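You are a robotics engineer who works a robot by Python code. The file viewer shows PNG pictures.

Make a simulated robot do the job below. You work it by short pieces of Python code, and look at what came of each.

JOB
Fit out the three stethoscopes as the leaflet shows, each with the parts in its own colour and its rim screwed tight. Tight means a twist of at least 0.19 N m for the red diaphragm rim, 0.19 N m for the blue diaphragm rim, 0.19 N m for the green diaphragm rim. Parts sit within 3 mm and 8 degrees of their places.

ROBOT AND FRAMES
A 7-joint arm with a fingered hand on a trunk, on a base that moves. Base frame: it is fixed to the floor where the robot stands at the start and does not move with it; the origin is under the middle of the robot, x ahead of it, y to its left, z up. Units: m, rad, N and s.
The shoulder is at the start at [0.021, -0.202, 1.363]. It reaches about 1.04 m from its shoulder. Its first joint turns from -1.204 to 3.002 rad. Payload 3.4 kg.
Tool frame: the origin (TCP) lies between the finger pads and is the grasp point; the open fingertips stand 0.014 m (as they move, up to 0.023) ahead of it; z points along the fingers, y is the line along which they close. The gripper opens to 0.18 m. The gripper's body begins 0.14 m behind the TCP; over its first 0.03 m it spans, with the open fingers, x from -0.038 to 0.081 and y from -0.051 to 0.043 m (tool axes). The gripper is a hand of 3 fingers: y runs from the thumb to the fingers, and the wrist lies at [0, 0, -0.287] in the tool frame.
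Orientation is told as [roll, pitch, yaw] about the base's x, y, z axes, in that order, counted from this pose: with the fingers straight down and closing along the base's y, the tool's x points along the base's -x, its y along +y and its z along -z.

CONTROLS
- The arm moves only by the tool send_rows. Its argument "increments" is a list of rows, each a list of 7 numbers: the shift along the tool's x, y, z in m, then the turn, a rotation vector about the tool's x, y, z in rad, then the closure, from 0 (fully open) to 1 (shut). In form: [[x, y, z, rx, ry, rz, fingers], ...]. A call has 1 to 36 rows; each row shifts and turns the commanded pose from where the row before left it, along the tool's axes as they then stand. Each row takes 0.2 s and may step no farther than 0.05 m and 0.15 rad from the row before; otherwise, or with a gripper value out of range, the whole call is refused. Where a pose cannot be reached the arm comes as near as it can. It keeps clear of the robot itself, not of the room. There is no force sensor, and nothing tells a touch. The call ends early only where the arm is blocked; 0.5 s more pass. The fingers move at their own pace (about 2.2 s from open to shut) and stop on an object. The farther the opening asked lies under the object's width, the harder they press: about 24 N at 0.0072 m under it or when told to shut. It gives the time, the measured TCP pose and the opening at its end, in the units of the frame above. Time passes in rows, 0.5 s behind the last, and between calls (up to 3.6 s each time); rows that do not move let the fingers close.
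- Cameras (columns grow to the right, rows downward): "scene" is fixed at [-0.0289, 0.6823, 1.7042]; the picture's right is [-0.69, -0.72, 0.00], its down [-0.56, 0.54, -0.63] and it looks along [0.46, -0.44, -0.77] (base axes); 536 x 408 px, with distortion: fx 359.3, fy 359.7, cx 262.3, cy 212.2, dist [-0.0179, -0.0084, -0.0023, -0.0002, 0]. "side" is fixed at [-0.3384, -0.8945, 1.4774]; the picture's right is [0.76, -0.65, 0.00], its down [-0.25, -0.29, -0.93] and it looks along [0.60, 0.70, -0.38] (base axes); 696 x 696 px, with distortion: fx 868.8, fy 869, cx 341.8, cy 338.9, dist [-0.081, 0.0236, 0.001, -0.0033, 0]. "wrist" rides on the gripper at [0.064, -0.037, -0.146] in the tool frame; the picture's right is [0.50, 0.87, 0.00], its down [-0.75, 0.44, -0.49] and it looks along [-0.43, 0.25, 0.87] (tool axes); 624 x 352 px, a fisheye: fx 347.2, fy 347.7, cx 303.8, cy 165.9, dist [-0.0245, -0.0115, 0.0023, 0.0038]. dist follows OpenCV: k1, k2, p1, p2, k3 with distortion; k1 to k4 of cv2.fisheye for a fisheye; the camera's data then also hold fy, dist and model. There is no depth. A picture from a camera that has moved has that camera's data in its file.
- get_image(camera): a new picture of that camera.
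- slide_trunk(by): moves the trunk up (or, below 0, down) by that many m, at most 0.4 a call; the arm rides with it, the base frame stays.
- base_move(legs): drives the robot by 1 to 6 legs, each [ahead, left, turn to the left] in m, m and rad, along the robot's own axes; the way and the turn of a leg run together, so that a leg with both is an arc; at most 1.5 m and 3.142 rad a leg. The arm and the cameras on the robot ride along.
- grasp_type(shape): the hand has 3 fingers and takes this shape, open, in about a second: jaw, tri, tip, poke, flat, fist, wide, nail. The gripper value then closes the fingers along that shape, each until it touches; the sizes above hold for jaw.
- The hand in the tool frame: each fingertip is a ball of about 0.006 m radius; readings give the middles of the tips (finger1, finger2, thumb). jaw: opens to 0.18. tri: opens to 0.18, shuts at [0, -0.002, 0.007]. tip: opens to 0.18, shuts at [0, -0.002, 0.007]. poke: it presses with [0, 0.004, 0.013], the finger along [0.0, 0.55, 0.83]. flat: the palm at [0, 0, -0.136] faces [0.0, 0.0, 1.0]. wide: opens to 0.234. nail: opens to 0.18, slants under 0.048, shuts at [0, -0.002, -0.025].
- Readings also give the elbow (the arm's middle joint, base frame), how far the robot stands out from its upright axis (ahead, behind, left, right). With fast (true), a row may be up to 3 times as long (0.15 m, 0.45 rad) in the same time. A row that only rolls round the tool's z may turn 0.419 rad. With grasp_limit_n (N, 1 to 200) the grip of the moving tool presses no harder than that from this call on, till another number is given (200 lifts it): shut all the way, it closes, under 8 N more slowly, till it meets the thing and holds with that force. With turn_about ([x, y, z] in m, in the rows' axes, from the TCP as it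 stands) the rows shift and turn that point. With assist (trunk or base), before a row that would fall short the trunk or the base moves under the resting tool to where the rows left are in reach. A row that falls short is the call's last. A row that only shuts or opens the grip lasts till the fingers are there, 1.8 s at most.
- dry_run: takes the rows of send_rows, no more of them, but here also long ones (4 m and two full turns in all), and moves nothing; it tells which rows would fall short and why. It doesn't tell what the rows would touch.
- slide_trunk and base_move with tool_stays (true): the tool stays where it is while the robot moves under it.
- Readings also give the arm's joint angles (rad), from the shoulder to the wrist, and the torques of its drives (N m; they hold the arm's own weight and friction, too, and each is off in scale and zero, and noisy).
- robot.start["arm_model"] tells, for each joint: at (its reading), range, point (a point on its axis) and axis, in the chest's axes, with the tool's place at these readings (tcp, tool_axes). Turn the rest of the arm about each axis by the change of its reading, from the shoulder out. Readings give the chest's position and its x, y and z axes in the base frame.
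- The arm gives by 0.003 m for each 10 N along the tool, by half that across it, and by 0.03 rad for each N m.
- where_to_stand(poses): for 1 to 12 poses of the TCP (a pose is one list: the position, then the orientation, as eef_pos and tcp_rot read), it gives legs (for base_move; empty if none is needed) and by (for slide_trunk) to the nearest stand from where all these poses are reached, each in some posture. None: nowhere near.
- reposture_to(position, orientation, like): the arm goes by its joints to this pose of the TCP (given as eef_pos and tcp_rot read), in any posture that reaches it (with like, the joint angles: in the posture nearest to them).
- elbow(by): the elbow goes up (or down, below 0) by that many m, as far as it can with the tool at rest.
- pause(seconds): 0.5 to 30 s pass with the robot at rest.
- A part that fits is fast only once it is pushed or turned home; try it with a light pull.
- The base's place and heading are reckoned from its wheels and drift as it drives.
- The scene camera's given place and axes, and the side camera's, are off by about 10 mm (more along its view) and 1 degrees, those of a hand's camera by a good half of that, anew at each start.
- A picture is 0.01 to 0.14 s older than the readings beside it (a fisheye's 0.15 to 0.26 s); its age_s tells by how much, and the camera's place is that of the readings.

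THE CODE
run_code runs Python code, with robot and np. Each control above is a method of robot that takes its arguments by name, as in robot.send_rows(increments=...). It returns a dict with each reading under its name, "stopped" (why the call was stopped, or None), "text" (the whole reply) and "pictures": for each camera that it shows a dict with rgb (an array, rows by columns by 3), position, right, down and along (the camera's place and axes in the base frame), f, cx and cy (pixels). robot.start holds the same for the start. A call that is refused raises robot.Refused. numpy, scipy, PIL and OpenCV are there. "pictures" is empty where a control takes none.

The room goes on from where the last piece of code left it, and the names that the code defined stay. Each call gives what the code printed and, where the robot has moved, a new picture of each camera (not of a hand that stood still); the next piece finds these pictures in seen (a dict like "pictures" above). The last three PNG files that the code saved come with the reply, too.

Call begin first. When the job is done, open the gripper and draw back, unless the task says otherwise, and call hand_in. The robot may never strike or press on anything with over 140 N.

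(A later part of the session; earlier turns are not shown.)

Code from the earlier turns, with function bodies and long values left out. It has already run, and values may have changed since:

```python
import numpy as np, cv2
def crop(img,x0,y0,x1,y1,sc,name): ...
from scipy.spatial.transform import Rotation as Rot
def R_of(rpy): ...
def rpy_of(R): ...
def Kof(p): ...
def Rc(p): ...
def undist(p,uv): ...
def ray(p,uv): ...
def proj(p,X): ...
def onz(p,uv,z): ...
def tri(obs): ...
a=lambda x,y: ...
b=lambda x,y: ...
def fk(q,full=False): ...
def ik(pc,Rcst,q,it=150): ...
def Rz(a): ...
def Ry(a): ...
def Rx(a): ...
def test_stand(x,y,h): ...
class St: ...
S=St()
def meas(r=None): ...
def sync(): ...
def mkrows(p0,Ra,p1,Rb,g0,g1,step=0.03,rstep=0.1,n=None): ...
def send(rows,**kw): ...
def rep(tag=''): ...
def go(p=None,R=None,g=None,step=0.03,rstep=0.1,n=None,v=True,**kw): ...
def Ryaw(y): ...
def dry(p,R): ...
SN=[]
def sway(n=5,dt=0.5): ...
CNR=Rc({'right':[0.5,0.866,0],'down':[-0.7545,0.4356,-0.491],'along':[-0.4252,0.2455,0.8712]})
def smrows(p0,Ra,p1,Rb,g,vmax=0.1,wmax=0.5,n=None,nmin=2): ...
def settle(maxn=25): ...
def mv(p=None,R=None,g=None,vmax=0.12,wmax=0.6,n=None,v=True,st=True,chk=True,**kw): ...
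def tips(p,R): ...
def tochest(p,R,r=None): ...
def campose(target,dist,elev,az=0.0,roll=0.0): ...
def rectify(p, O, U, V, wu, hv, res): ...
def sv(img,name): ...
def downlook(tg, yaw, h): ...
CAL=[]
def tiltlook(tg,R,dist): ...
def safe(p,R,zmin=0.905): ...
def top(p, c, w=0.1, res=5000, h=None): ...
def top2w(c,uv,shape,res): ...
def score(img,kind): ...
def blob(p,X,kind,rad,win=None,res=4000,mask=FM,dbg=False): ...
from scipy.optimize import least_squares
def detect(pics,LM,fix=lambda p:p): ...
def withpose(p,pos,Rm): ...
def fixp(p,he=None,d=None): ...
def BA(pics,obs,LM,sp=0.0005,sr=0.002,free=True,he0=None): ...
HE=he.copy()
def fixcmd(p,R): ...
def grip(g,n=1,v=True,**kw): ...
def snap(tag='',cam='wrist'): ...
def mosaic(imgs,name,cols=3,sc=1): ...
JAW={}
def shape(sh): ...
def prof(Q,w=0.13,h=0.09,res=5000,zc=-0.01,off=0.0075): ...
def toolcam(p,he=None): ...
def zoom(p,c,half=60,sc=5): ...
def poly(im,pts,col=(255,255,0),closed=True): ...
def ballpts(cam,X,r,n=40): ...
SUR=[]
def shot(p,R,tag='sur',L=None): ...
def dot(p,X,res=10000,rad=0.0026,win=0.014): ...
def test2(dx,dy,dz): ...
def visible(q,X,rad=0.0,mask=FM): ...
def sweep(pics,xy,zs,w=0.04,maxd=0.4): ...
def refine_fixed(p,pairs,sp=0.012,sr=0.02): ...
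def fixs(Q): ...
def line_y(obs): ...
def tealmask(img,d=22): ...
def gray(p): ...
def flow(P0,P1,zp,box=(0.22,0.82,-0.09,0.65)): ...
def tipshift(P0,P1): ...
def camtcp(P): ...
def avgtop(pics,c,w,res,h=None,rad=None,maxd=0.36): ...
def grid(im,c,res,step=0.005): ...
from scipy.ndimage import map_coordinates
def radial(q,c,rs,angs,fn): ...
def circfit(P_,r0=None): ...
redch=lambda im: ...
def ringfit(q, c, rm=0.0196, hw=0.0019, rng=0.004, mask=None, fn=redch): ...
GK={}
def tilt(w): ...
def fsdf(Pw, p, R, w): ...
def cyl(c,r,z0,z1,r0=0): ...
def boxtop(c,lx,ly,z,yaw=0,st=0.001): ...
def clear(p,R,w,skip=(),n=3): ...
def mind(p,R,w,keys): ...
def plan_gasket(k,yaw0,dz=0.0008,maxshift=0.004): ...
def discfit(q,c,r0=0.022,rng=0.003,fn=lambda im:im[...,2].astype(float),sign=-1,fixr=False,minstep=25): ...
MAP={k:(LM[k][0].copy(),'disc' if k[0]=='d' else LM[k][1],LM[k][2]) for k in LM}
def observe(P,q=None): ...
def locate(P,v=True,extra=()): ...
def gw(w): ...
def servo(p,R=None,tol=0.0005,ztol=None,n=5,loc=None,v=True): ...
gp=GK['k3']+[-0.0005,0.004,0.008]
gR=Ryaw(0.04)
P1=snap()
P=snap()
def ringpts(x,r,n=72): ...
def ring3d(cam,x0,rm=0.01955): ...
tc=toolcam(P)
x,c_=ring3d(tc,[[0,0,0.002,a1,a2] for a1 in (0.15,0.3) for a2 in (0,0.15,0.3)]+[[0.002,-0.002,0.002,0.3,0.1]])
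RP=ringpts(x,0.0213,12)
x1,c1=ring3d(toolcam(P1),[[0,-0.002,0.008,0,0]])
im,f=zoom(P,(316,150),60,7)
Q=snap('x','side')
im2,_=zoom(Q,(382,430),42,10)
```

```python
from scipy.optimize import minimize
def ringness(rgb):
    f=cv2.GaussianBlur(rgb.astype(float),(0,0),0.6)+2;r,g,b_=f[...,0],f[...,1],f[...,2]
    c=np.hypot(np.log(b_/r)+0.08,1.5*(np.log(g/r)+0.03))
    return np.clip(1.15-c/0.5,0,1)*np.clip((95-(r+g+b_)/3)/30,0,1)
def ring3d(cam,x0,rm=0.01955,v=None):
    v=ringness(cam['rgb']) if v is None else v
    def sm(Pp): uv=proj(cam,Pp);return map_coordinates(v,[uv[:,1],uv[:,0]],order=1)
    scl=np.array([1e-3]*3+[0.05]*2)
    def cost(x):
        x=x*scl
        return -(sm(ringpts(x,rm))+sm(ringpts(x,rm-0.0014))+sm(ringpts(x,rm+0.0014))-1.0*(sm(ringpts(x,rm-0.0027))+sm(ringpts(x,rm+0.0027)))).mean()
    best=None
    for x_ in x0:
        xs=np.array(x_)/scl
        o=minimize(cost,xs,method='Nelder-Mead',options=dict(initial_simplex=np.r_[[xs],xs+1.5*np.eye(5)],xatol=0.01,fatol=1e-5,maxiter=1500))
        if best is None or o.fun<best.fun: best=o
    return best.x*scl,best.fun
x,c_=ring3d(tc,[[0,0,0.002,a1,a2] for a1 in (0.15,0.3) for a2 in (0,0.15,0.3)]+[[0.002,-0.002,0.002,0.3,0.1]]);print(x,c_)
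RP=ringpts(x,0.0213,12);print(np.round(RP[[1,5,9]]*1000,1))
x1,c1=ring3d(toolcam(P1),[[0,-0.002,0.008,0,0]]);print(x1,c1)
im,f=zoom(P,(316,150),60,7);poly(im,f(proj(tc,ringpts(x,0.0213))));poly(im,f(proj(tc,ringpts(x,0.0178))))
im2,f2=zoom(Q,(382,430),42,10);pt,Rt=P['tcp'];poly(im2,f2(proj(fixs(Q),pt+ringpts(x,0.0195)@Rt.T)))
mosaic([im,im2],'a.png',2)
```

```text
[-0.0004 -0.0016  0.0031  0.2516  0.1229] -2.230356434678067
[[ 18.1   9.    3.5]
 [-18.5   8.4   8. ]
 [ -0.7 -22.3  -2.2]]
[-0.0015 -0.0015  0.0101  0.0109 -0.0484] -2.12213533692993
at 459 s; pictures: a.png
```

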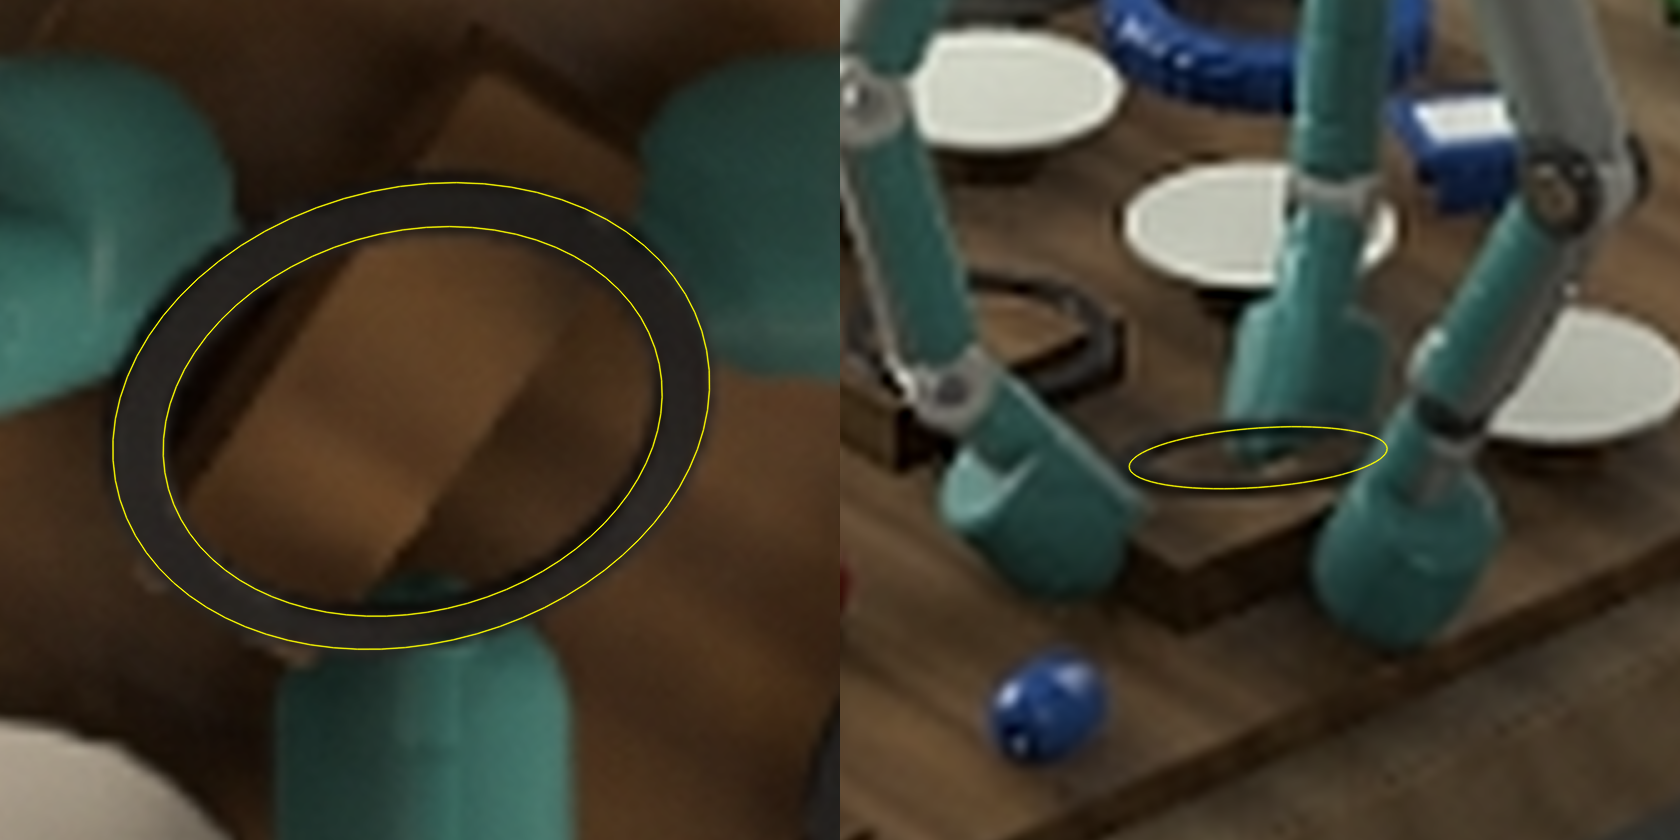

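```python
def silpts(P,tc,r,z,ang):
    f=cv2.GaussianBlur(P['rgb'].astype(float),(0,0),0.5);sc=(f[...,1]+f[...,2])/2-f[...,0]
    up=cv2.resize(sc,None,fx=4,fy=4,interpolation=cv2.INTER_CUBIC)
    m=cv2.resize(tealmask(P['rgb'],0),None,fx=4,fy=4,interpolation=cv2.INTER_NEAREST)
    inn=cv2.erode(m,np.ones((9,9)));out=1-cv2.dilate(m,np.ones((13,13)))
    def ext(k): return cv2.GaussianBlur(up*k,(0,0),7)/(cv2.GaussianBlur(k.astype(float),(0,0),7)+1e-6)
    th=(ext(inn)+ext(out))/2;mm=np.where(inn>0,1,np.where(out>0,0,up>th)).astype(np.uint8)
    cs,_=cv2.findContours(mm,cv2.RETR_LIST,cv2.CHAIN_APPROX_NONE);C=np.concatenate([c[:,0] for c in cs if len(c)>150]);C=(C+0.5)/4-0.5
    c0=proj(tc,np.array([r*np.cos(ang),r*np.sin(ang),z]));k=np.linalg.norm(C-c0,axis=1)<30
    return C[k][::6]
ANG=[np.pi/6,5*np.pi/6,-np.pi/2]
FP=[JAW[g] for g in (0.5,0.7,0.76,0.85)]+[x for x in SN if x['tag']=='nail' and x['model']=='fisheye'][1:5]+[CAL[3],CAL[4],SUR[0]]
DATA=[]
for P_ in FP:
    ft=np.array(P_['last']['fingertips']);r_=0.6*np.hypot(ft[:,0],ft[:,1]).mean()+0.4*(P_['last']['gripper_width']/2+0.006);z_=ft[:,2].mean()
    if z_>0.005: z_=0.0072
    tcx=toolcam(P_);pp=[]
    for j,an in enumerate(ANG):
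        C=silpts(P_,tcx,r_,z_,an);cs=np.array([proj(tcx,np.array([r_*np.cos(a_),r_*np.sin(a_),z_])) for a_ in ANG])
        C=C[np.linalg.norm(C[:,None]-cs,axis=2).argmin(1)==j];pp.append(C)
    t0=tilt(2*r_-0.012) if z_>0 else np.radians(48)
    DATA.append((P_,r_,z_,t0,pp))
def sdf1(Pt,an,r,z,t,pa):
    rb,da,rt,off,aend,rnd=pa
    er=np.array([np.cos(an),np.sin(an),0]);et=np.array([-np.sin(an),np.cos(an),0]);ez=np.array([0,0,1.])
    d=Pt-(er*r+ez*z);ax=-er*np.sin(t)+ez*np.cos(t);nr=er*np.cos(t)+ez*np.sin(t)
    A_,N_,T_=d@ax,d@nr,d@et
    cap=np.sqrt(np.maximum(A_-da,0)**2+N_**2+T_**2)-rb
    q1=np.hypot(N_-off,T_)-(rt-rnd);q2=A_-(aend-rnd)
    th=np.hypot(np.maximum(q1,0),np.maximum(q2,0))+np.minimum(np.maximum(q1,q2),0)-rnd
    th=np.maximum(th,aend-0.025-A_);cap=np.maximum(cap,-0.03-A_)
    return np.minimum(cap,th)
tc0=toolcam(P);RAYS=[[ray(tc0,C) for C in d_[4]] for d_ in DATA]
def fres(x,raw=False):
    o=tc0['position']+x[:3];pa=x[3:9];out=[]
    for i,(P_,r_,z_,t0,pp) in enumerate(DATA):
        r=r_+x[9+2*i];t=t0+x[10+2*i]*20
        for j,an in enumerate(ANG):
            d=RAYS[i][j];s0=d@(np.array([r*np.cos(an),r*np.sin(an),z_])-o)
            ss=s0[:,None]+np.linspace(-0.03,0.02,41);v=sdf1(o+d[:,None]*ss[...,None],an,r,z_,t,pa);out.append(v.min(1))
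    if raw: return out
    return np.r_[np.concatenate(out)/0.0003,x[9::2]/0.0001,x[10::2]/0.01,x[:2]/0.0005]
x0=np.r_[0,0,0,0.006,0,0.0114,0.0055,0.0058,0.0098,np.zeros(2*len(DATA))]
o=least_squares(fres,x0,loss='soft_l1',x_scale=1e-3,max_nfev=30);xf=o.x
print('cam offset',xf[:3]*1000,'rb,da,rt,off,aend,rnd',xf[3:9]*1000)
print([(round(d_[1]*1000,1),round(xf[9+2*i]*1000,1),round(np.degrees(d_[3]+xf[10+2*i]*20),1)) for i,d_ in enumerate(DATA)])
print(np.round([np.median(np.abs(e))*1000 for e in fres(xf,True)],2))
```

```text
cam offset [-29.7701  20.5033  55.2187] rb,da,rt,off,aend,rnd [  0.962   -9.9326 376.1247   2.0385   8.5009 528.6876]
[(np.float64(51.2), np.float64(-24.3), np.float64(6.4)), (np.float64(32.5), np.float64(-16.1), np.float64(8.5)), (np.float64(27.6), np.float64(-14.0), np.float64(8.8)), (np.float64(19.5), np.float64(-10.6), np.float64(10.4)), (np.float64(30.0), np.float64(-29.4), np.float64(84.5)), (np.float64(25.6), np.float64(-27.2), np.float64(85.9)), (np.float64(19.7), np.float64(-24.8), np.float64(87.8)), (np.float64(13.2), np.float64(-21.8), np.float64(85.4)), (np.float64(96.1), np.float64(-42.2), np.float64(-6.1)), (np.float64(96.1), np.float64(-42.2), np.float64(-6.4)), (np.float64(96.1), np.float64(-42.1), np.float64(-6.2))]
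[0.12 0.16 0.13 0.13 0.15 0.15 0.12 0.16 0.12 0.14 0.15 0.13 0.55 0.24 0.39 0.52 0.25 0.37 0.48 0.22 0.38 0.5  0.25 0.41 0.19 0.25 0.14 0.17 0.25 0.15 0.18
 0.24 0.18]
at 459 s; pictures: none, as the robot has not moved
```

```python
def fraw(x,pos=False):
    o=tc0['position']+x[:3];pa=x[3:9];out=[]
    for i,(P_,r_,z_,t0,pp) in enumerate(DATA):
        r=r_+x[9+2*i];t=t0+x[10+2*i]*20
        for j,an in enumerate(ANG):
            d=RAYS[i][j];c=np.array([r*np.cos(an),r*np.sin(an),z_]);s0=d@(c-o)
            ss=s0[:,None]+np.linspace(-0.03,0.02,41);Pt=o+d[:,None]*ss[...,None];v=sdf1(Pt,an,r,z_,t,pa)
            if pos:
                er=np.array([np.cos(an),np.sin(an),0]);ax=-er*np.sin(t)+np.array([0,0,1])*np.cos(t)
                out.append((Pt[np.arange(len(d)),v.argmin(1)]-c)@ax)
            else: out.append(v.min(1))
    return out
x0=np.r_[0,0,-0.001,0.006,0,0.0114,0.0055,0.0058,0.0098,np.zeros(2*len(DATA))]
keep=(np.concatenate(fraw(x0,True))>-0.014)&(np.abs(np.concatenate(fraw(x0)))<0.003)
def fres(x,sc):
    e=np.concatenate(fraw(x))[keep]/sc;e=np.sign(e)*np.sqrt(np.log1p(e*e))
    return np.r_[e*0.6,x[9::2]/0.0003,x[10::2]*20/0.08,x[:2]/0.0007,x[2]/0.004,(x[3:9]-x0[3:9])/0.002]
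xf=x0
for sc in [0.001,0.0003]:
    o=least_squares(fres,xf,args=(sc,),x_scale=1e-3,max_nfev=40);xf=o.x
    print('cam offset',xf[:3]*1000,'rb,da,rt,off,aend,rnd',xf[3:9]*1000)
print([(float(round(d_[1]*1000,1)),float(round(xf[9+2*i]*1000,1)),float(round(np.degrees(d_[3]+xf[10+2*i]*20),1))) for i,d_ in enumerate(DATA)])
print(np.median(np.abs(np.concatenate(fraw(xf))[keep]))*1000,keep.sum())
def drawfinger(im,f,tc,r,z,t,pa,c,half,sc):
    n=im.shape[0]//2;uu,vv=np.meshgrid(np.arange(n)*2/sc+c[0]-half,np.arange(n)*2/sc+c[1]-half)
    d=ray(tc,np.c_[uu.ravel(),vv.ravel()]);o=tc['position']
    for an in ANG:
        s0=d@(np.array([r*np.cos(an),r*np.sin(an),z])-o);ss=s0[:,None]+np.linspace(-0.03,0.02,21)
        v=sdf1(o+d[:,None]*ss[...,None],an,r,z,t,pa).min(1).reshape(n,n)
        cs,_=cv2.findContours((v<0).astype(np.uint8),cv2.RETR_LIST,cv2.CHAIN_APPROX_NONE)
        for cc in cs: poly(im,cc[:,0]*2)
I=[]
for i in [2,6]:
    P_,r_,z_,t0,pp=DATA[i];im,f=zoom(P_,(318,165),80,5);tcx=withpose(tc0,tc0['position']+xf[:3],Rc(tc0))
    drawfinger(im,f,tcx,r_+xf[9+2*i],z_,t0+xf[10+2*i]*20,xf[3:9],(318,165),80,5);I.append(im)
mosaic(I,'a.png',2)
```

```text
cam offset [ 0.55   -0.0188 -4.6466] rb,da,rt,off,aend,rnd [ 6.2163 -0.2226 11.2144  5.2727  6.5949  9.6816]
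cam offset [ 0.6187  0.0434 -4.733 ] rb,da,rt,off,aend,rnd [ 6.2053 -0.2224 11.3552  5.3293  7.0368 10.687 ]
[(51.2, 0.0, 12.0), (32.5, 0.2, 27.1), (27.6, 0.2, 24.1), (19.5, 0.0, 27.1), (30.0, -0.1, 53.3), (25.6, -0.2, 48.1), (19.7, -0.5, 43.1), (13.2, -0.0, 52.4), (96.1, -0.0, -7.9), (96.1, -0.1, -13.3), (96.1, -0.1, -14.4)]
0.3544924968245551 1714
at 459 s; pictures: a.png
```

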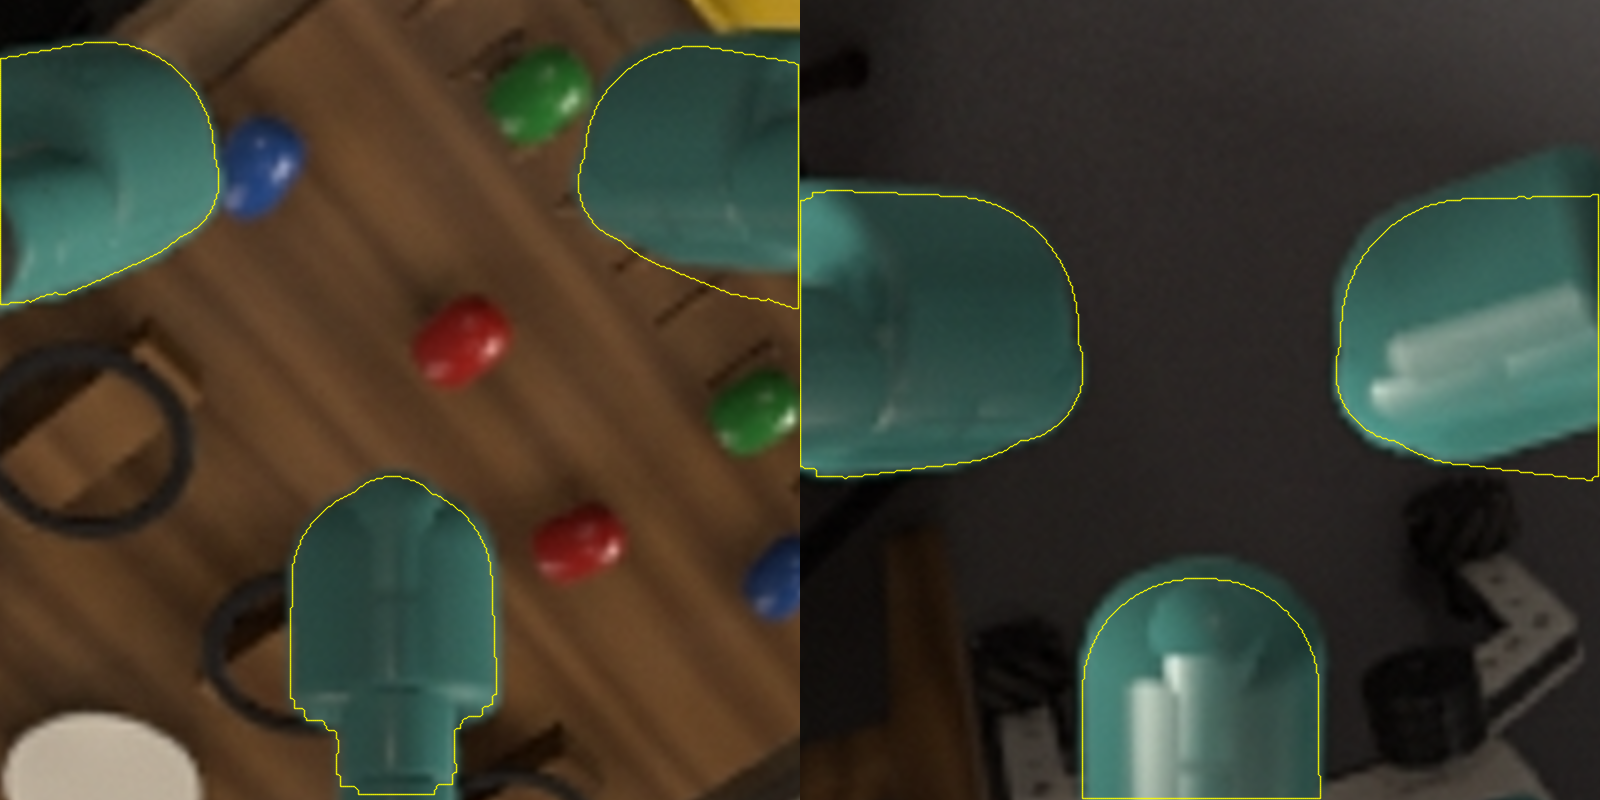

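```python
def fraw(x,pos=False):
    o=tc0['position']+x[:3];pa=x[3:9];out=[]
    for i,(P_,r_,z_,t0,pp) in enumerate(DATA):
        for j,an in enumerate(ANG):
            r=r_+x[9+3*i];t=t0+x[10+3*i+(j==2)]*20
            d=RAYS[i][j];c=np.array([r*np.cos(an),r*np.sin(an),z_]);s0=d@(c-o)
            ss=s0[:,None]+np.linspace(-0.03,0.02,41);Pt=o+d[:,None]*ss[...,None];v=sdf1(Pt,an,r,z_,t,pa)
            if pos:
                er=np.array([np.cos(an),np.sin(an),0]);ax=-er*np.sin(t)+np.array([0,0,1])*np.cos(t)
                out.append((Pt[np.arange(len(d)),v.argmin(1)]-c)@ax)
            else: out.append(v.min(1))
    return out
x0=np.r_[0,0,-0.003,0.006,0,0.0114,0.0055,0.0062,0.0098,np.tile([0,0.01,0],len(DATA))]
def fres(x,sc):
    e=np.concatenate(fraw(x))[keep]/sc;e=np.sign(e)*np.sqrt(np.log1p(e*e))
    return np.r_[e*0.6,x[9::3]/0.0003,x[10::3]*20/0.4,x[11::3]*20/0.2,x[:2]/0.0007,x[2]/0.006,(x[3:9]-x0[3:9])/0.002]
xf=x0
for sc in [0.001,0.0005,0.0002]:
    keep=(np.concatenate(fraw(xf,True))>-0.015)&(np.abs(np.concatenate(fraw(xf)))<0.003)
    o=least_squares(fres,xf,args=(sc,),x_scale=1e-3,max_nfev=40);xf=o.x
    print('cam offset',xf[:3]*1000,'rb,da,rt,off,aend,rnd',xf[3:9]*1000)
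for i,d_ in enumerate(DATA): print(round(d_[1]*1000,1),round(d_[2]*1000,1),round(xf[9+3*i]*1000,1),np.round(np.degrees(d_[3]+xf[10+3*i:12+3*i]*20),1))
print(np.median(np.abs(np.concatenate(fraw(xf))[keep]))*1000,keep.sum())
```

```text
cam offset [ 0.6705 -0.105  -4.7098] rb,da,rt,off,aend,rnd [ 5.952   0.2412 11.3265  5.1614  6.1925 10.1399]
cam offset [ 0.6927 -0.0884 -4.6088] rb,da,rt,off,aend,rnd [ 5.8661  0.4485 11.367   5.2812  6.0672  9.9417]
cam offset [ 0.6394  0.0045 -4.4332] rb,da,rt,off,aend,rnd [ 5.8609  0.463  11.4002  5.3291  5.8841  9.735 ]
51.2 7.2 0.2 [31.6  7.6]
32.5 7.2 0.1 [37.3 26.3]
27.6 7.2 0.2 [42.3 24.4]
19.5 7.2 0.1 [45.4 27.4]
30.0 -24.1 0.1 [71.6 37.3]
25.6 -24.9 -0.0 [71.2 42.2]
19.7 -24.6 -0.4 [72.3 43.3]
13.2 -25.4 0.1 [76.2 51.9]
96.1 7.2 -0.3 [ -4.5 -16. ]
96.1 7.2 -0.4 [ -0.1 -15.7]
96.1 7.2 -0.1 [  0.7 -21.5]
0.21609705576081972 1823
at 459 s; pictures: none, as the robot has not moved
```

```python
I=[]
for w in [0.0393,0.0426,0.046]:
    grip(gw(w),2);P=snap();x,c_=ring3d(toolcam(P),[x,[0,0,0.008,0,0]]);print(x,c_);I.append(P['rgb'][70:230,230:410])
mosaic(I,'a.png',3,3)
```

```text
g 0.7816666666666666 w 0.0368 [[0.0213, 0.0126, 0.0082], [-0.0221, 0.0129, 0.0079], [-0.0002, -0.0268, 0.0076]]
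[-0.0011  0.002   0.0076 -0.0913  0.0044] -2.1732818570452115
g 0.7633333333333333 w 0.0409 [[0.0243, 0.0137, 0.0071], [-0.024, 0.0143, 0.0066], [-0.0004, -0.0279, 0.0076]]
[-0.0009  0.0019  0.0085  0.0248 -0.0168] -2.121434933681419
g 0.7444444444444445 w 0.0438 [[0.0247, 0.0133, 0.0081], [-0.0242, 0.0155, 0.0071], [-0.0001, -0.0304, 0.0083]]
[-0.0008  0.0019  0.0085  0.0328 -0.024 ] -2.061960551208081
at 463 s; pictures: scene, wrist, side, a.png
```

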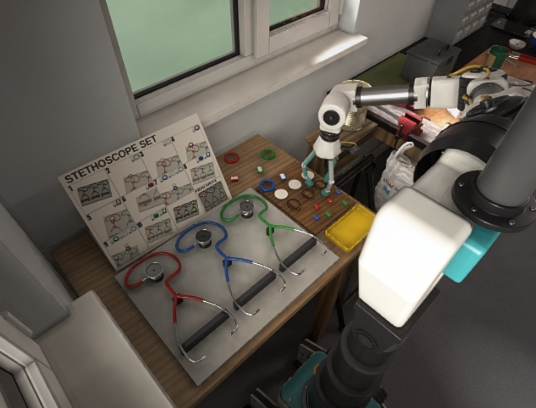

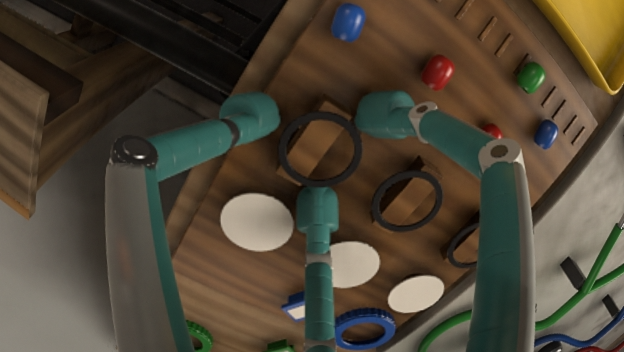

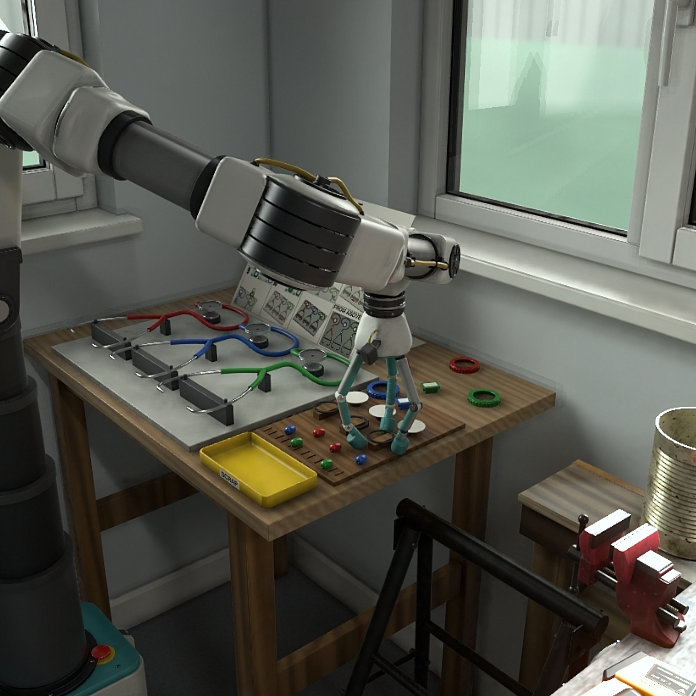

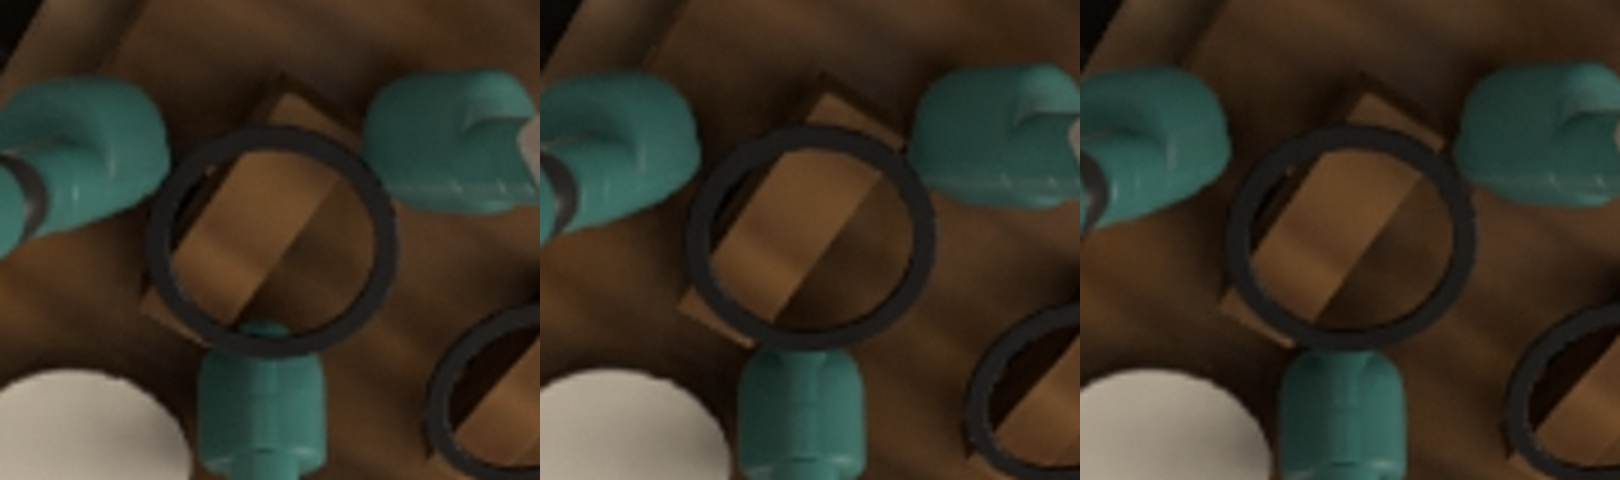

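```python
grip(gw(0.053),2)
Rn=CNR@Rot.from_rotvec([-0.0016,-0.0002,0]).as_matrix()
HE_old=HE.copy();camT=toolcam(P)['position']+xf[:3];print(camT)
# joint fit: all survey pictures, with the finger fit as a prior on the camera's place in the tool frame
PICS=CAL+SUR
LMall={k:[v[0].copy(),{'disc':'w','ring':'k','dot':'k'}.get(v[1],v[1]),v[2]] for k,v in MAP.items()}
obs=[]
for i,P_ in enumerate(PICS):
    for k,uv,sg in observe(P_,fixp(P_,d=P_.get('d'))): obs.append((i,k,uv,sg))
print(len(obs))
def BA2(pics,obs,LMx,prior):
    keys=list(LMx);n=len(pics);m=len(keys);by={}
    for i,k,uv,sg in obs: by.setdefault(i,[]).append((keys.index(k),uv,sg))
    d0=np.array([np.r_[0.45*(meas(p['last'])[0]-camtcp(p)[0]),0.3*Rot.from_matrix(meas(p['last'])[1]@camtcp(p)[1].T).as_rotvec()] for p in pics])
    def res(x,raw=False):
        he=x[:6];X=x[6:6+3*m].reshape(m,3);D_=x[6+3*m:].reshape(-1,6);out=[]
        for i,l in by.items():
            e=proj(fixp(pics[i],he,D_[i]),X[[j for j,_,_ in l]])-np.array([uv for _,uv,_ in l])
            out.append((e/np.array([w for _,_,w in l])[:,None]).ravel())
        e=np.concatenate(out)
        if raw: return e
        e=np.sign(e)*np.sqrt(4*np.log1p(e*e/4))
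        cp=np.array([0.0642,-0.0368,-0.1439])+Rn@he[:3]
        return np.r_[e,((D_-d0)/np.array([0.0005]*3+[0.0012]*3)).ravel(),(cp-camT)/prior]
    x0=np.r_[HE,np.array([LMx[k][0] for k in keys]).ravel(),d0.ravel()]
    o=least_squares(res,x0,x_scale=1e-3)
    print('cost',o.cost,'rms',res(o.x,True).std())
    return o.x[:6],dict(zip(keys,o.x[6:6+3*m].reshape(m,3))),o.x[6+3*m:].reshape(-1,6)
for prior in [np.array([1,1,1.]),np.array([0.0005,0.0005,0.0003])]:
    he,X,D2=BA2(PICS,obs,LMall,prior);print(he,toolcam(P,he)['position'],'d1',X['d1'],'chr',X['chr'])
```

```text
g 0.7055555555555555 w 0.0508 [[0.0288, 0.0165, 0.0074], [-0.0279, 0.0166, 0.007], [0.0006, -0.0342, 0.0072]]
[ 0.0654 -0.0447 -0.153 ]
110
cost 20.367704219074838 rms 0.29868906352363345
[-0.0059 -0.0005 -0.0104  0.0008 -0.0069  0.0006] [ 0.0661 -0.0447 -0.1527] d1 [0.5217 0.0831 0.8389] chr [0.5403 0.5554 0.863 ]
cost 21.016591968751282 rms 0.30391156195297875
[-0.006  -0.0002 -0.0105  0.0015 -0.0065  0.0003] [ 0.0658 -0.0447 -0.153 ] d1 [0.5217 0.0832 0.8392] chr [0.5403 0.5554 0.8633]
at 464 s; pictures: scene, wrist, side
```

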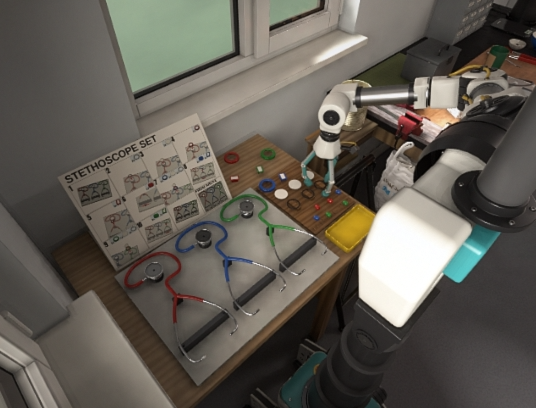

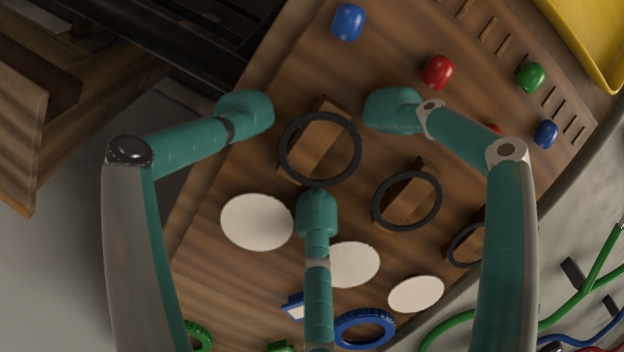

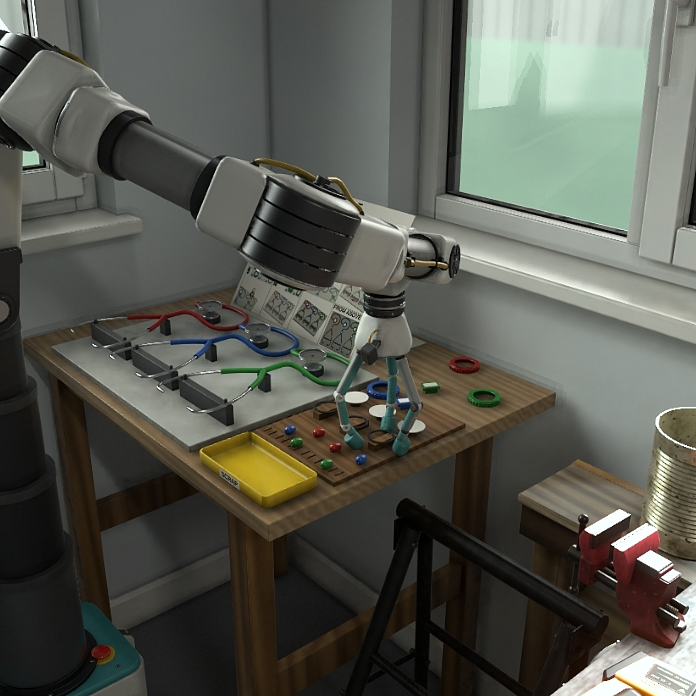

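```python
HE=he.copy()
for k in MAP: MAP[k]=(X[k],)+MAP[k][1:];print(k,X[k])
for P_,d in zip(PICS,D2): P_['d']=d
print(np.round(D2.std(0)*1000,2))
def sweep(pics,xy,zs,w=0.04,maxd=0.4):
    qs=[fixp(p,d=p.get('d')) for p in pics];qs=[q for q in qs if visible(q,[*xy,np.mean(zs)],w/2+0.003) and np.linalg.norm(q['position']-[*xy,zs[0]])<maxd]
    sc=[]
    for z in zs:
        A=[]
        for q in qs:
            g=top(q,[*xy,z],w,1500).astype(float).mean(2);g=cv2.GaussianBlur(g,(0,0),1)-cv2.GaussianBlur(g,(0,0),6);g-=g.mean();A.append(g.ravel()/np.linalg.norm(g))
        A=np.array(A);n=len(A);sc.append(((A@A.T).sum()-n)/(n*n-n))
    k=int(np.argmax(sc));return len(qs),round(float(zs[k]),4),round(float(sc[k]),2)
zs=np.arange(0.810,0.842,0.0003)
for xy,w in [((0.645,-0.02),0.03),((0.63,0.09),0.03),((0.575,-0.04),0.03),((0.425,0.08),0.02),((0.618,0.136),0.02),((0.4626,-0.048),0.014),((0.4626,0.017),0.014)]: print(xy,sweep(CAL,xy,zs,w))
for x_ in SN:
    if x_['tag']=='touch': print(locate(x_)[0],x_['last']['eef_pos'])
P=snap();print(locate(P)[0]);print(ringfit(P['q'],[0.4626,-0.043,0.8386]),ringfit(P['q'],MAP['k2'][0]),discfit(P['q'],MAP['d3'][0]))
```

```text
d1 [0.5217 0.0832 0.8392]
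d2 [0.5217 0.0172 0.8391]
d3 [ 0.5217 -0.0488  0.8391]
tb [0.5767 0.0202 0.84  ]
tg [0.6638 0.048  0.8313]
tr [ 3.6238  0.5966 -2.4285]
er1 [0.4041 0.0347 0.8326]
er2 [ 0.394  -0.0167  0.8327]
eb1 [0.3755 0.0707 0.8332]
eg1 [0.3586 0.0327 0.8331]
eb2 [ 0.4002 -0.0683  0.8333]
eg2 [ 0.3527 -0.0464  0.8334]
k1 [-9.2201 -8.1752 10.2114]
k2 [0.4615 0.0169 0.8383]
chg [0.5398 0.219  0.8645]
chb [0.5399 0.3872 0.8641]
chr [0.5403 0.5554 0.8633]
[0.57 0.37 0.44 0.34 0.34 0.57]
(0.645, -0.02) (3, 0.8184, 0.95)
(0.63, 0.09) (4, 0.8193, 0.6)
(0.575, -0.04) (8, 0.8262, 0.97)
(0.425, 0.08) (10, 0.8265, 0.8)
(0.618, 0.136) (4, 0.8295, 0.98)
(0.4626, -0.048) (11, 0.8382, 0.94)
(0.4626, 0.017) (11, 0.8379, 0.95)
  loc {'d3': 0.1, 'er1': 0.5, 'k2': 0.2} d [ 0.4 -0.5  0.   0.4  0.4 -0.5]
[ 0.645  -0.0141  0.8384] [0.6441, -0.0141, 0.8384]
  loc {'d3': 0.0, 'er1': 0.5} d [-0.2  0.8 -0.6  0.5  1.  -1.1]
[ 0.6466 -0.0139  0.8374] [0.6446, -0.0139, 0.8368]
  loc {'d3': 0.2, 'er1': 0.6, 'k2': 0.4} d [ 1.2 -1.   0.5  1.   1.  -0.3]
[ 0.645  -0.014   0.8346] [0.6452, -0.0137, 0.8347]
  loc {'d3': 0.1, 'er1': 0.9} d [ 1.  -0.9  0.2  0.8  0.6 -0.3]
[ 0.6451 -0.0142  0.8338] [0.6457, -0.014, 0.8342]
  loc {'d3': 0.0, 'er1': 0.4} d [-0.7  0.2  0.1  0.2 -0.1 -0.7]
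[ 0.6455 -0.0141  0.8346] [0.6432, -0.0143, 0.8351]
  loc {'d3': 0.0, 'er1': 0.5} d [ 0.9  0.7 -0.3  0.4 -0.6 -0.8]
[ 0.6456 -0.0136  0.834 ] [0.6453, -0.0144, 0.8339]
  loc {'d1': 0.2, 'd3': 0.2, 'er2': 0.4, 'eb1': 0.3, 'eg1': 0.2} d [-0.4 -0.  -0.2 -0.1 -0.4  0.6]
[ 0.4614 -0.0456  0.8443]
(array([ 0.4616, -0.0444,  0.8386]), np.float64(0.019735220209170696), np.float64(0.00025429373198514876)) (array([0.4617, 0.0169, 0.8383]), np.float64(0.01981324271635202), np.float64(0.00017056894420027988)) (array([ 0.5217, -0.0489,  0.8391]), np.float64(0.021942201401467003), np.float64(9.984905717042025e-05), 86)
at 464 s; pictures: none, as the robot has not moved
```

```python
del MAP['tr'],MAP['k1']
ZT,ZB=0.8183,0.8263
o=[]
for P_ in CAL:
    q=fixp(P_,d=P_['d'])
    if visible(q,[0.4615,0.0169,0.839],0.023):
        c,r_,e=ringfit(q,[0.4615,0.0169,0.839],fn=lambda im:100*np.exp(-3*ringness(im)));o.append((q,proj(q,c)))
print(tri(o)[0],r_)
gp=np.array([0.4614,-0.0455,0.839+0.0088])
mv(S.p+[0,0,0.0035],n=4);P=servo(gp,gR,tol=0.0006,ztol=0.0005)
grip(gw(0.046),1,grasp_limit_n=3)
I=[]
for w in [0.0425,0.039]:
    grip(gw(w),2);P=snap();x,c_=ring3d(toolcam(P),[[0,0,0.008,0,0]]);print(x,c_);I.append(P['rgb'][70:230,230:410])
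mosaic(I,'a.png',2,4)
```

```text
[0.4615 0.0174 0.8391] 0.019400789772693418
s4 t 468.8 pos [ 0.4606 -0.0452  0.8476] rpy [ 0.    -0.002  0.046] err mm [-1.   0.4 -0.8] rot [ 0.    -0.002  0.006] w 0.0508 q [ 0.78  1.18 -1.14  1.64 -1.89  1.27  1.98]
  servo err mm [-0.66 -0.02  0.44] mrad [-0.6  3.6 -5.1]
  servo err mm [-0.25 -0.34 -0.07] mrad [-0.5  3.5 -5.2]
g 0.7444444444444445 w 0.0454 [[0.0253, 0.0145, 0.0076], [-0.0258, 0.0147, 0.007], [0.0001, -0.0291, 0.0066]]
g 0.7638888888888888 w 0.0441 [[0.0238, 0.0138, 0.0077], [-0.0244, 0.0142, 0.0071], [0.0001, -0.0279, 0.0067]]
[-0.      0.0001  0.0083  0.0185 -0.0079] -2.104110465879856
g 0.7833333333333333 w 0.0423 [[0.0227, 0.0134, 0.0068], [-0.0229, 0.0124, 0.0072], [-0.0005, -0.0267, 0.0076]]
[-0.0002  0.0003  0.0087  0.0315 -0.0305] -1.9825127352521734
at 475 s; pictures: scene, wrist, side, a.png
```

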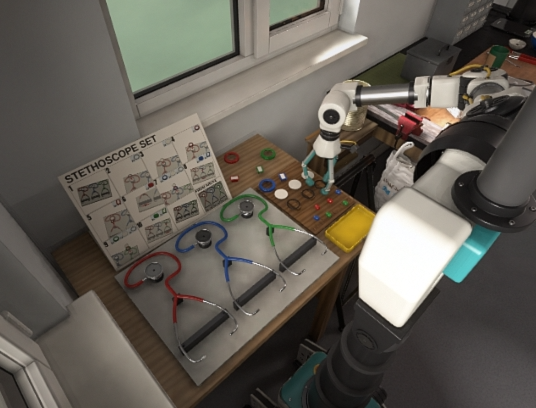

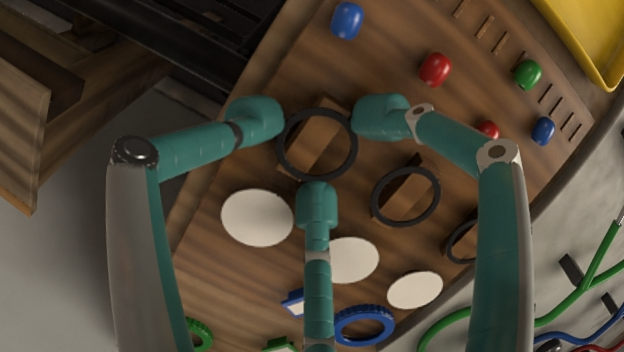

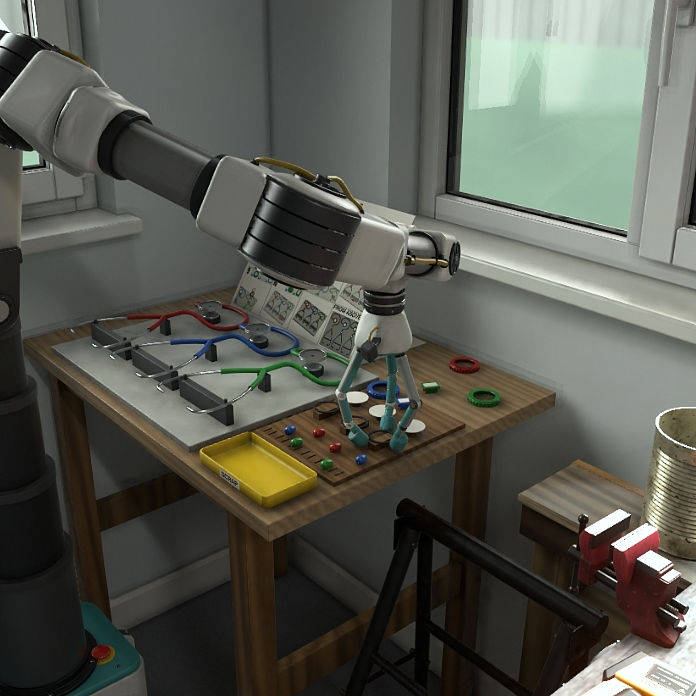

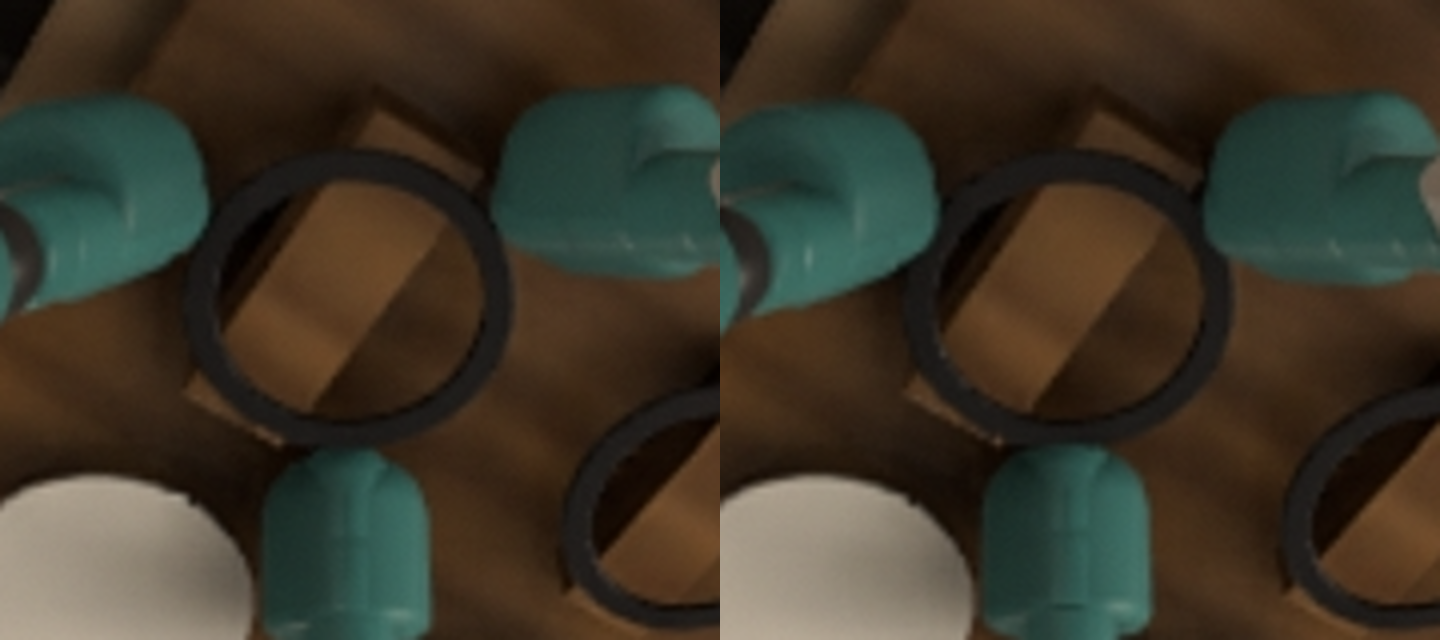

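```python
def inhand(v=True):
    P=snap();x,c_=ring3d(toolcam(P),[[0,0,0.008,0,0]])
    if v: print('ring in hand mm',np.round(x[:3]*1000,1),'tilt',np.round(x[3:],3),round(c_,2),'w',S.r['gripper_width'])
    return P,x
mv(S.p+[0,0,0.004],n=5);P1,x=inhand()
S.r=robot.pause(seconds=10);P2,x=inhand()
mosaic([P1['rgb'][70:230,230:410],P2['rgb'][70:230,230:410]],'a.png',2,4)
```

```text
s2 t 478.8 pos [ 0.4591 -0.0459  0.8524] rpy [ 0.    -0.002  0.046] err mm [-1.9 -0.3 -0.4] rot [ 0.    -0.002  0.006] w 0.041 q [ 0.78  1.19 -1.14  1.65 -1.88  1.28  1.98]
ring in hand mm [-0.3 -0.1  9.4] tilt [ 0.007 -0.027] -2.07 w 0.041
ring in hand mm [-0.3  0.3  9. ] tilt [ 0.021 -0.023] -2.06 w 0.0418
at 489 s; pictures: scene, wrist, side, a.png
```

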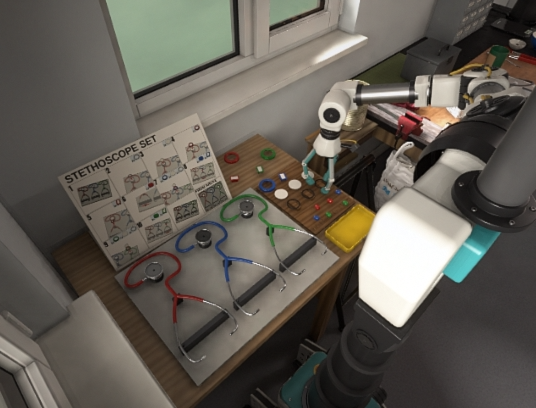

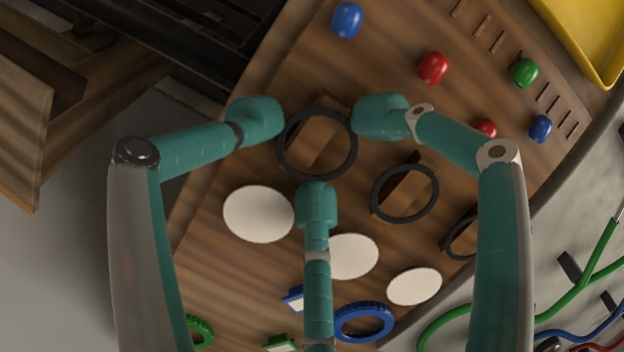

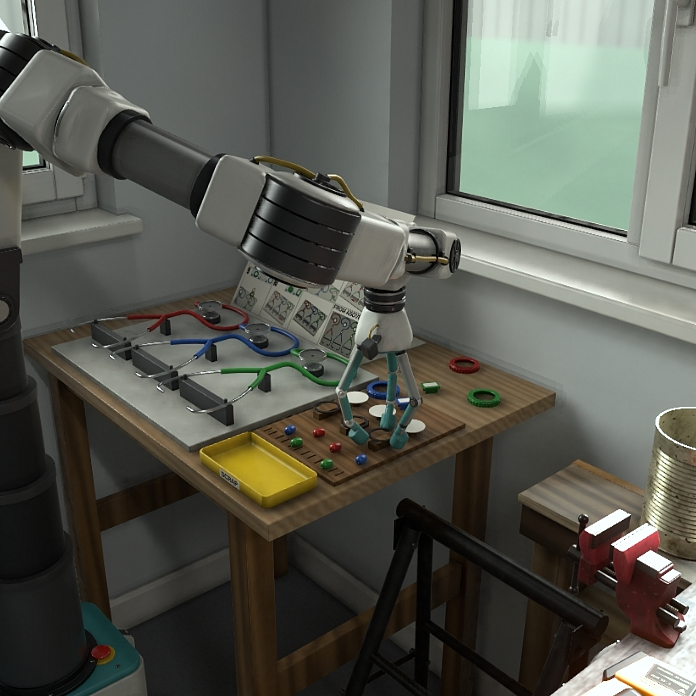

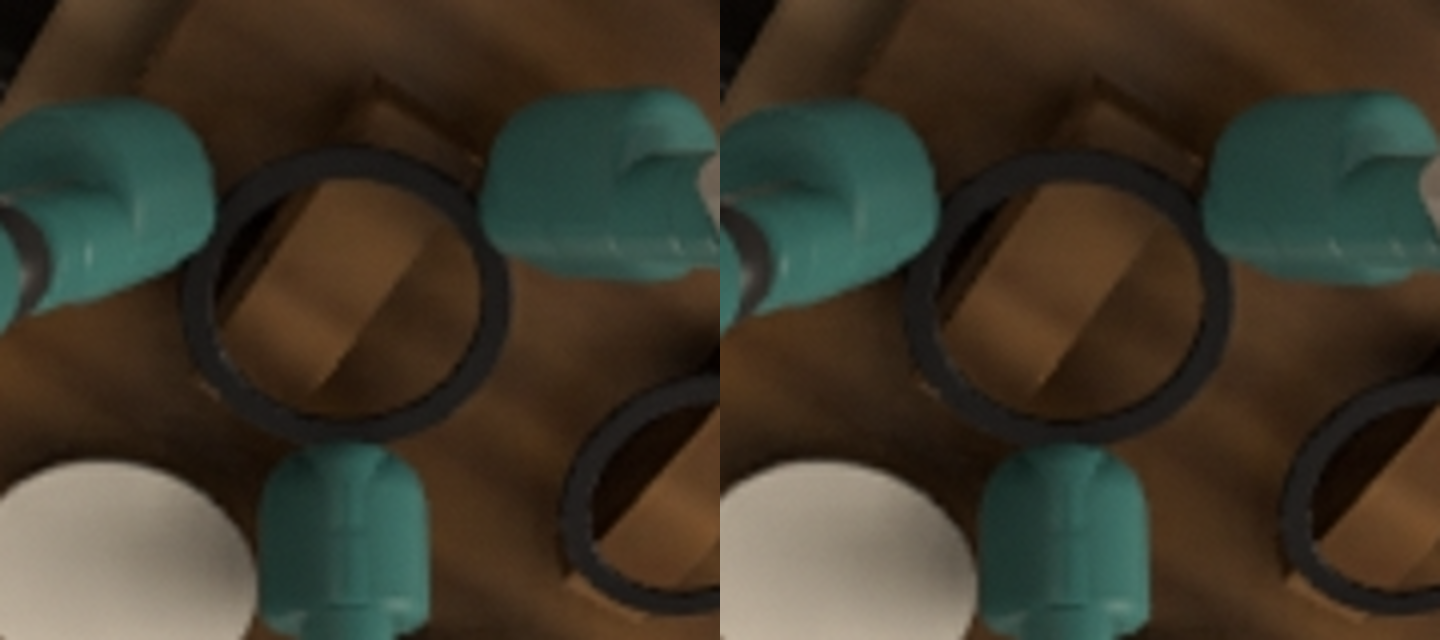

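```python
mv(S.p+[0,0,0.08],vmax=0.06)
mv([0.52,0.25,0.935],Ryaw(0.7),vmax=0.1);inhand()
cR=Ryaw(1.05)
mv([0.5403,0.5554,0.925],cR,vmax=0.1)
mv([0.5403,0.5554,0.895],cR,vmax=0.04)
P,x=inhand();locate(P);print(P['tcp'][0])
im,f=zoom(P,(316,135),70,8);sv(np.clip(im*1.5,0,255).astype(np.uint8),'a.png')
I=[]
for i,k in [(2,'chr'),(3,'chr'),(4,'chb'),(6,'chg')]:
    q=fixp(SUR[i],d=SUR[i]['d']);c=MAP[k][0];im,f=zoom(q,proj(q,c).astype(int),45,8);im=np.clip(im*1.7,0,255).astype(np.uint8)
    poly(im,f(proj(q,ringpts(np.r_[c+[0,0,0.003],0,0],0.0238))),(255,0,0));I.append(im)
mosaic(I,'b.png',2)
```

```text
s1 t 492.8 pos [ 0.461  -0.0449  0.932 ] rpy [ 0.    -0.002  0.046] err mm [-0.   0.7 -0.8] rot [ 0.    -0.002  0.006] w 0.0418 q [ 0.86  1.25 -1.08  1.76 -1.82  1.42  2.  ]
s2 t 500.3 pos [0.5202 0.2513 0.9337] rpy [0.004 0.002 0.7  ] err mm [ 0.2  1.3 -1.3] rot [ 0.002  0.004 -0.   ] w 0.0418 q [ 1.09  0.58 -1.25  1.61 -1.97  1.63  1.83]
ring in hand mm [-1.4  1.1 11.8] tilt [-0.011 -0.075] -1.89 w 0.0418
s4 t 509.3 pos [0.5408 0.5555 0.9239] rpy [0.001 0.001 1.047] err mm [ 0.5  0.1 -1.1] rot [-0.     0.001 -0.003] w 0.0402 q [ 1.19 -0.2  -1.34  0.86 -2.05  1.55  1.55]
s1 t 512.4 pos [0.5394 0.5554 0.8948] rpy [ 0.001 -0.001  1.047] err mm [-0.9  0.  -0.2] rot [ 0.001  0.    -0.003] w 0.0425 q [ 1.16 -0.21 -1.35  0.82 -2.07  1.5   1.53]
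ring in hand mm [-1.7  1.8  8.7] tilt [0.078 0.191] -1.13 w 0.0425
  loc {'chr': 0.1} d [-1.   0.3  0.7  0.3 -0.   0.3]
[0.5406 0.5559 0.8941]
at 512 s; pictures: scene, wrist, side, a.png, b.png
```

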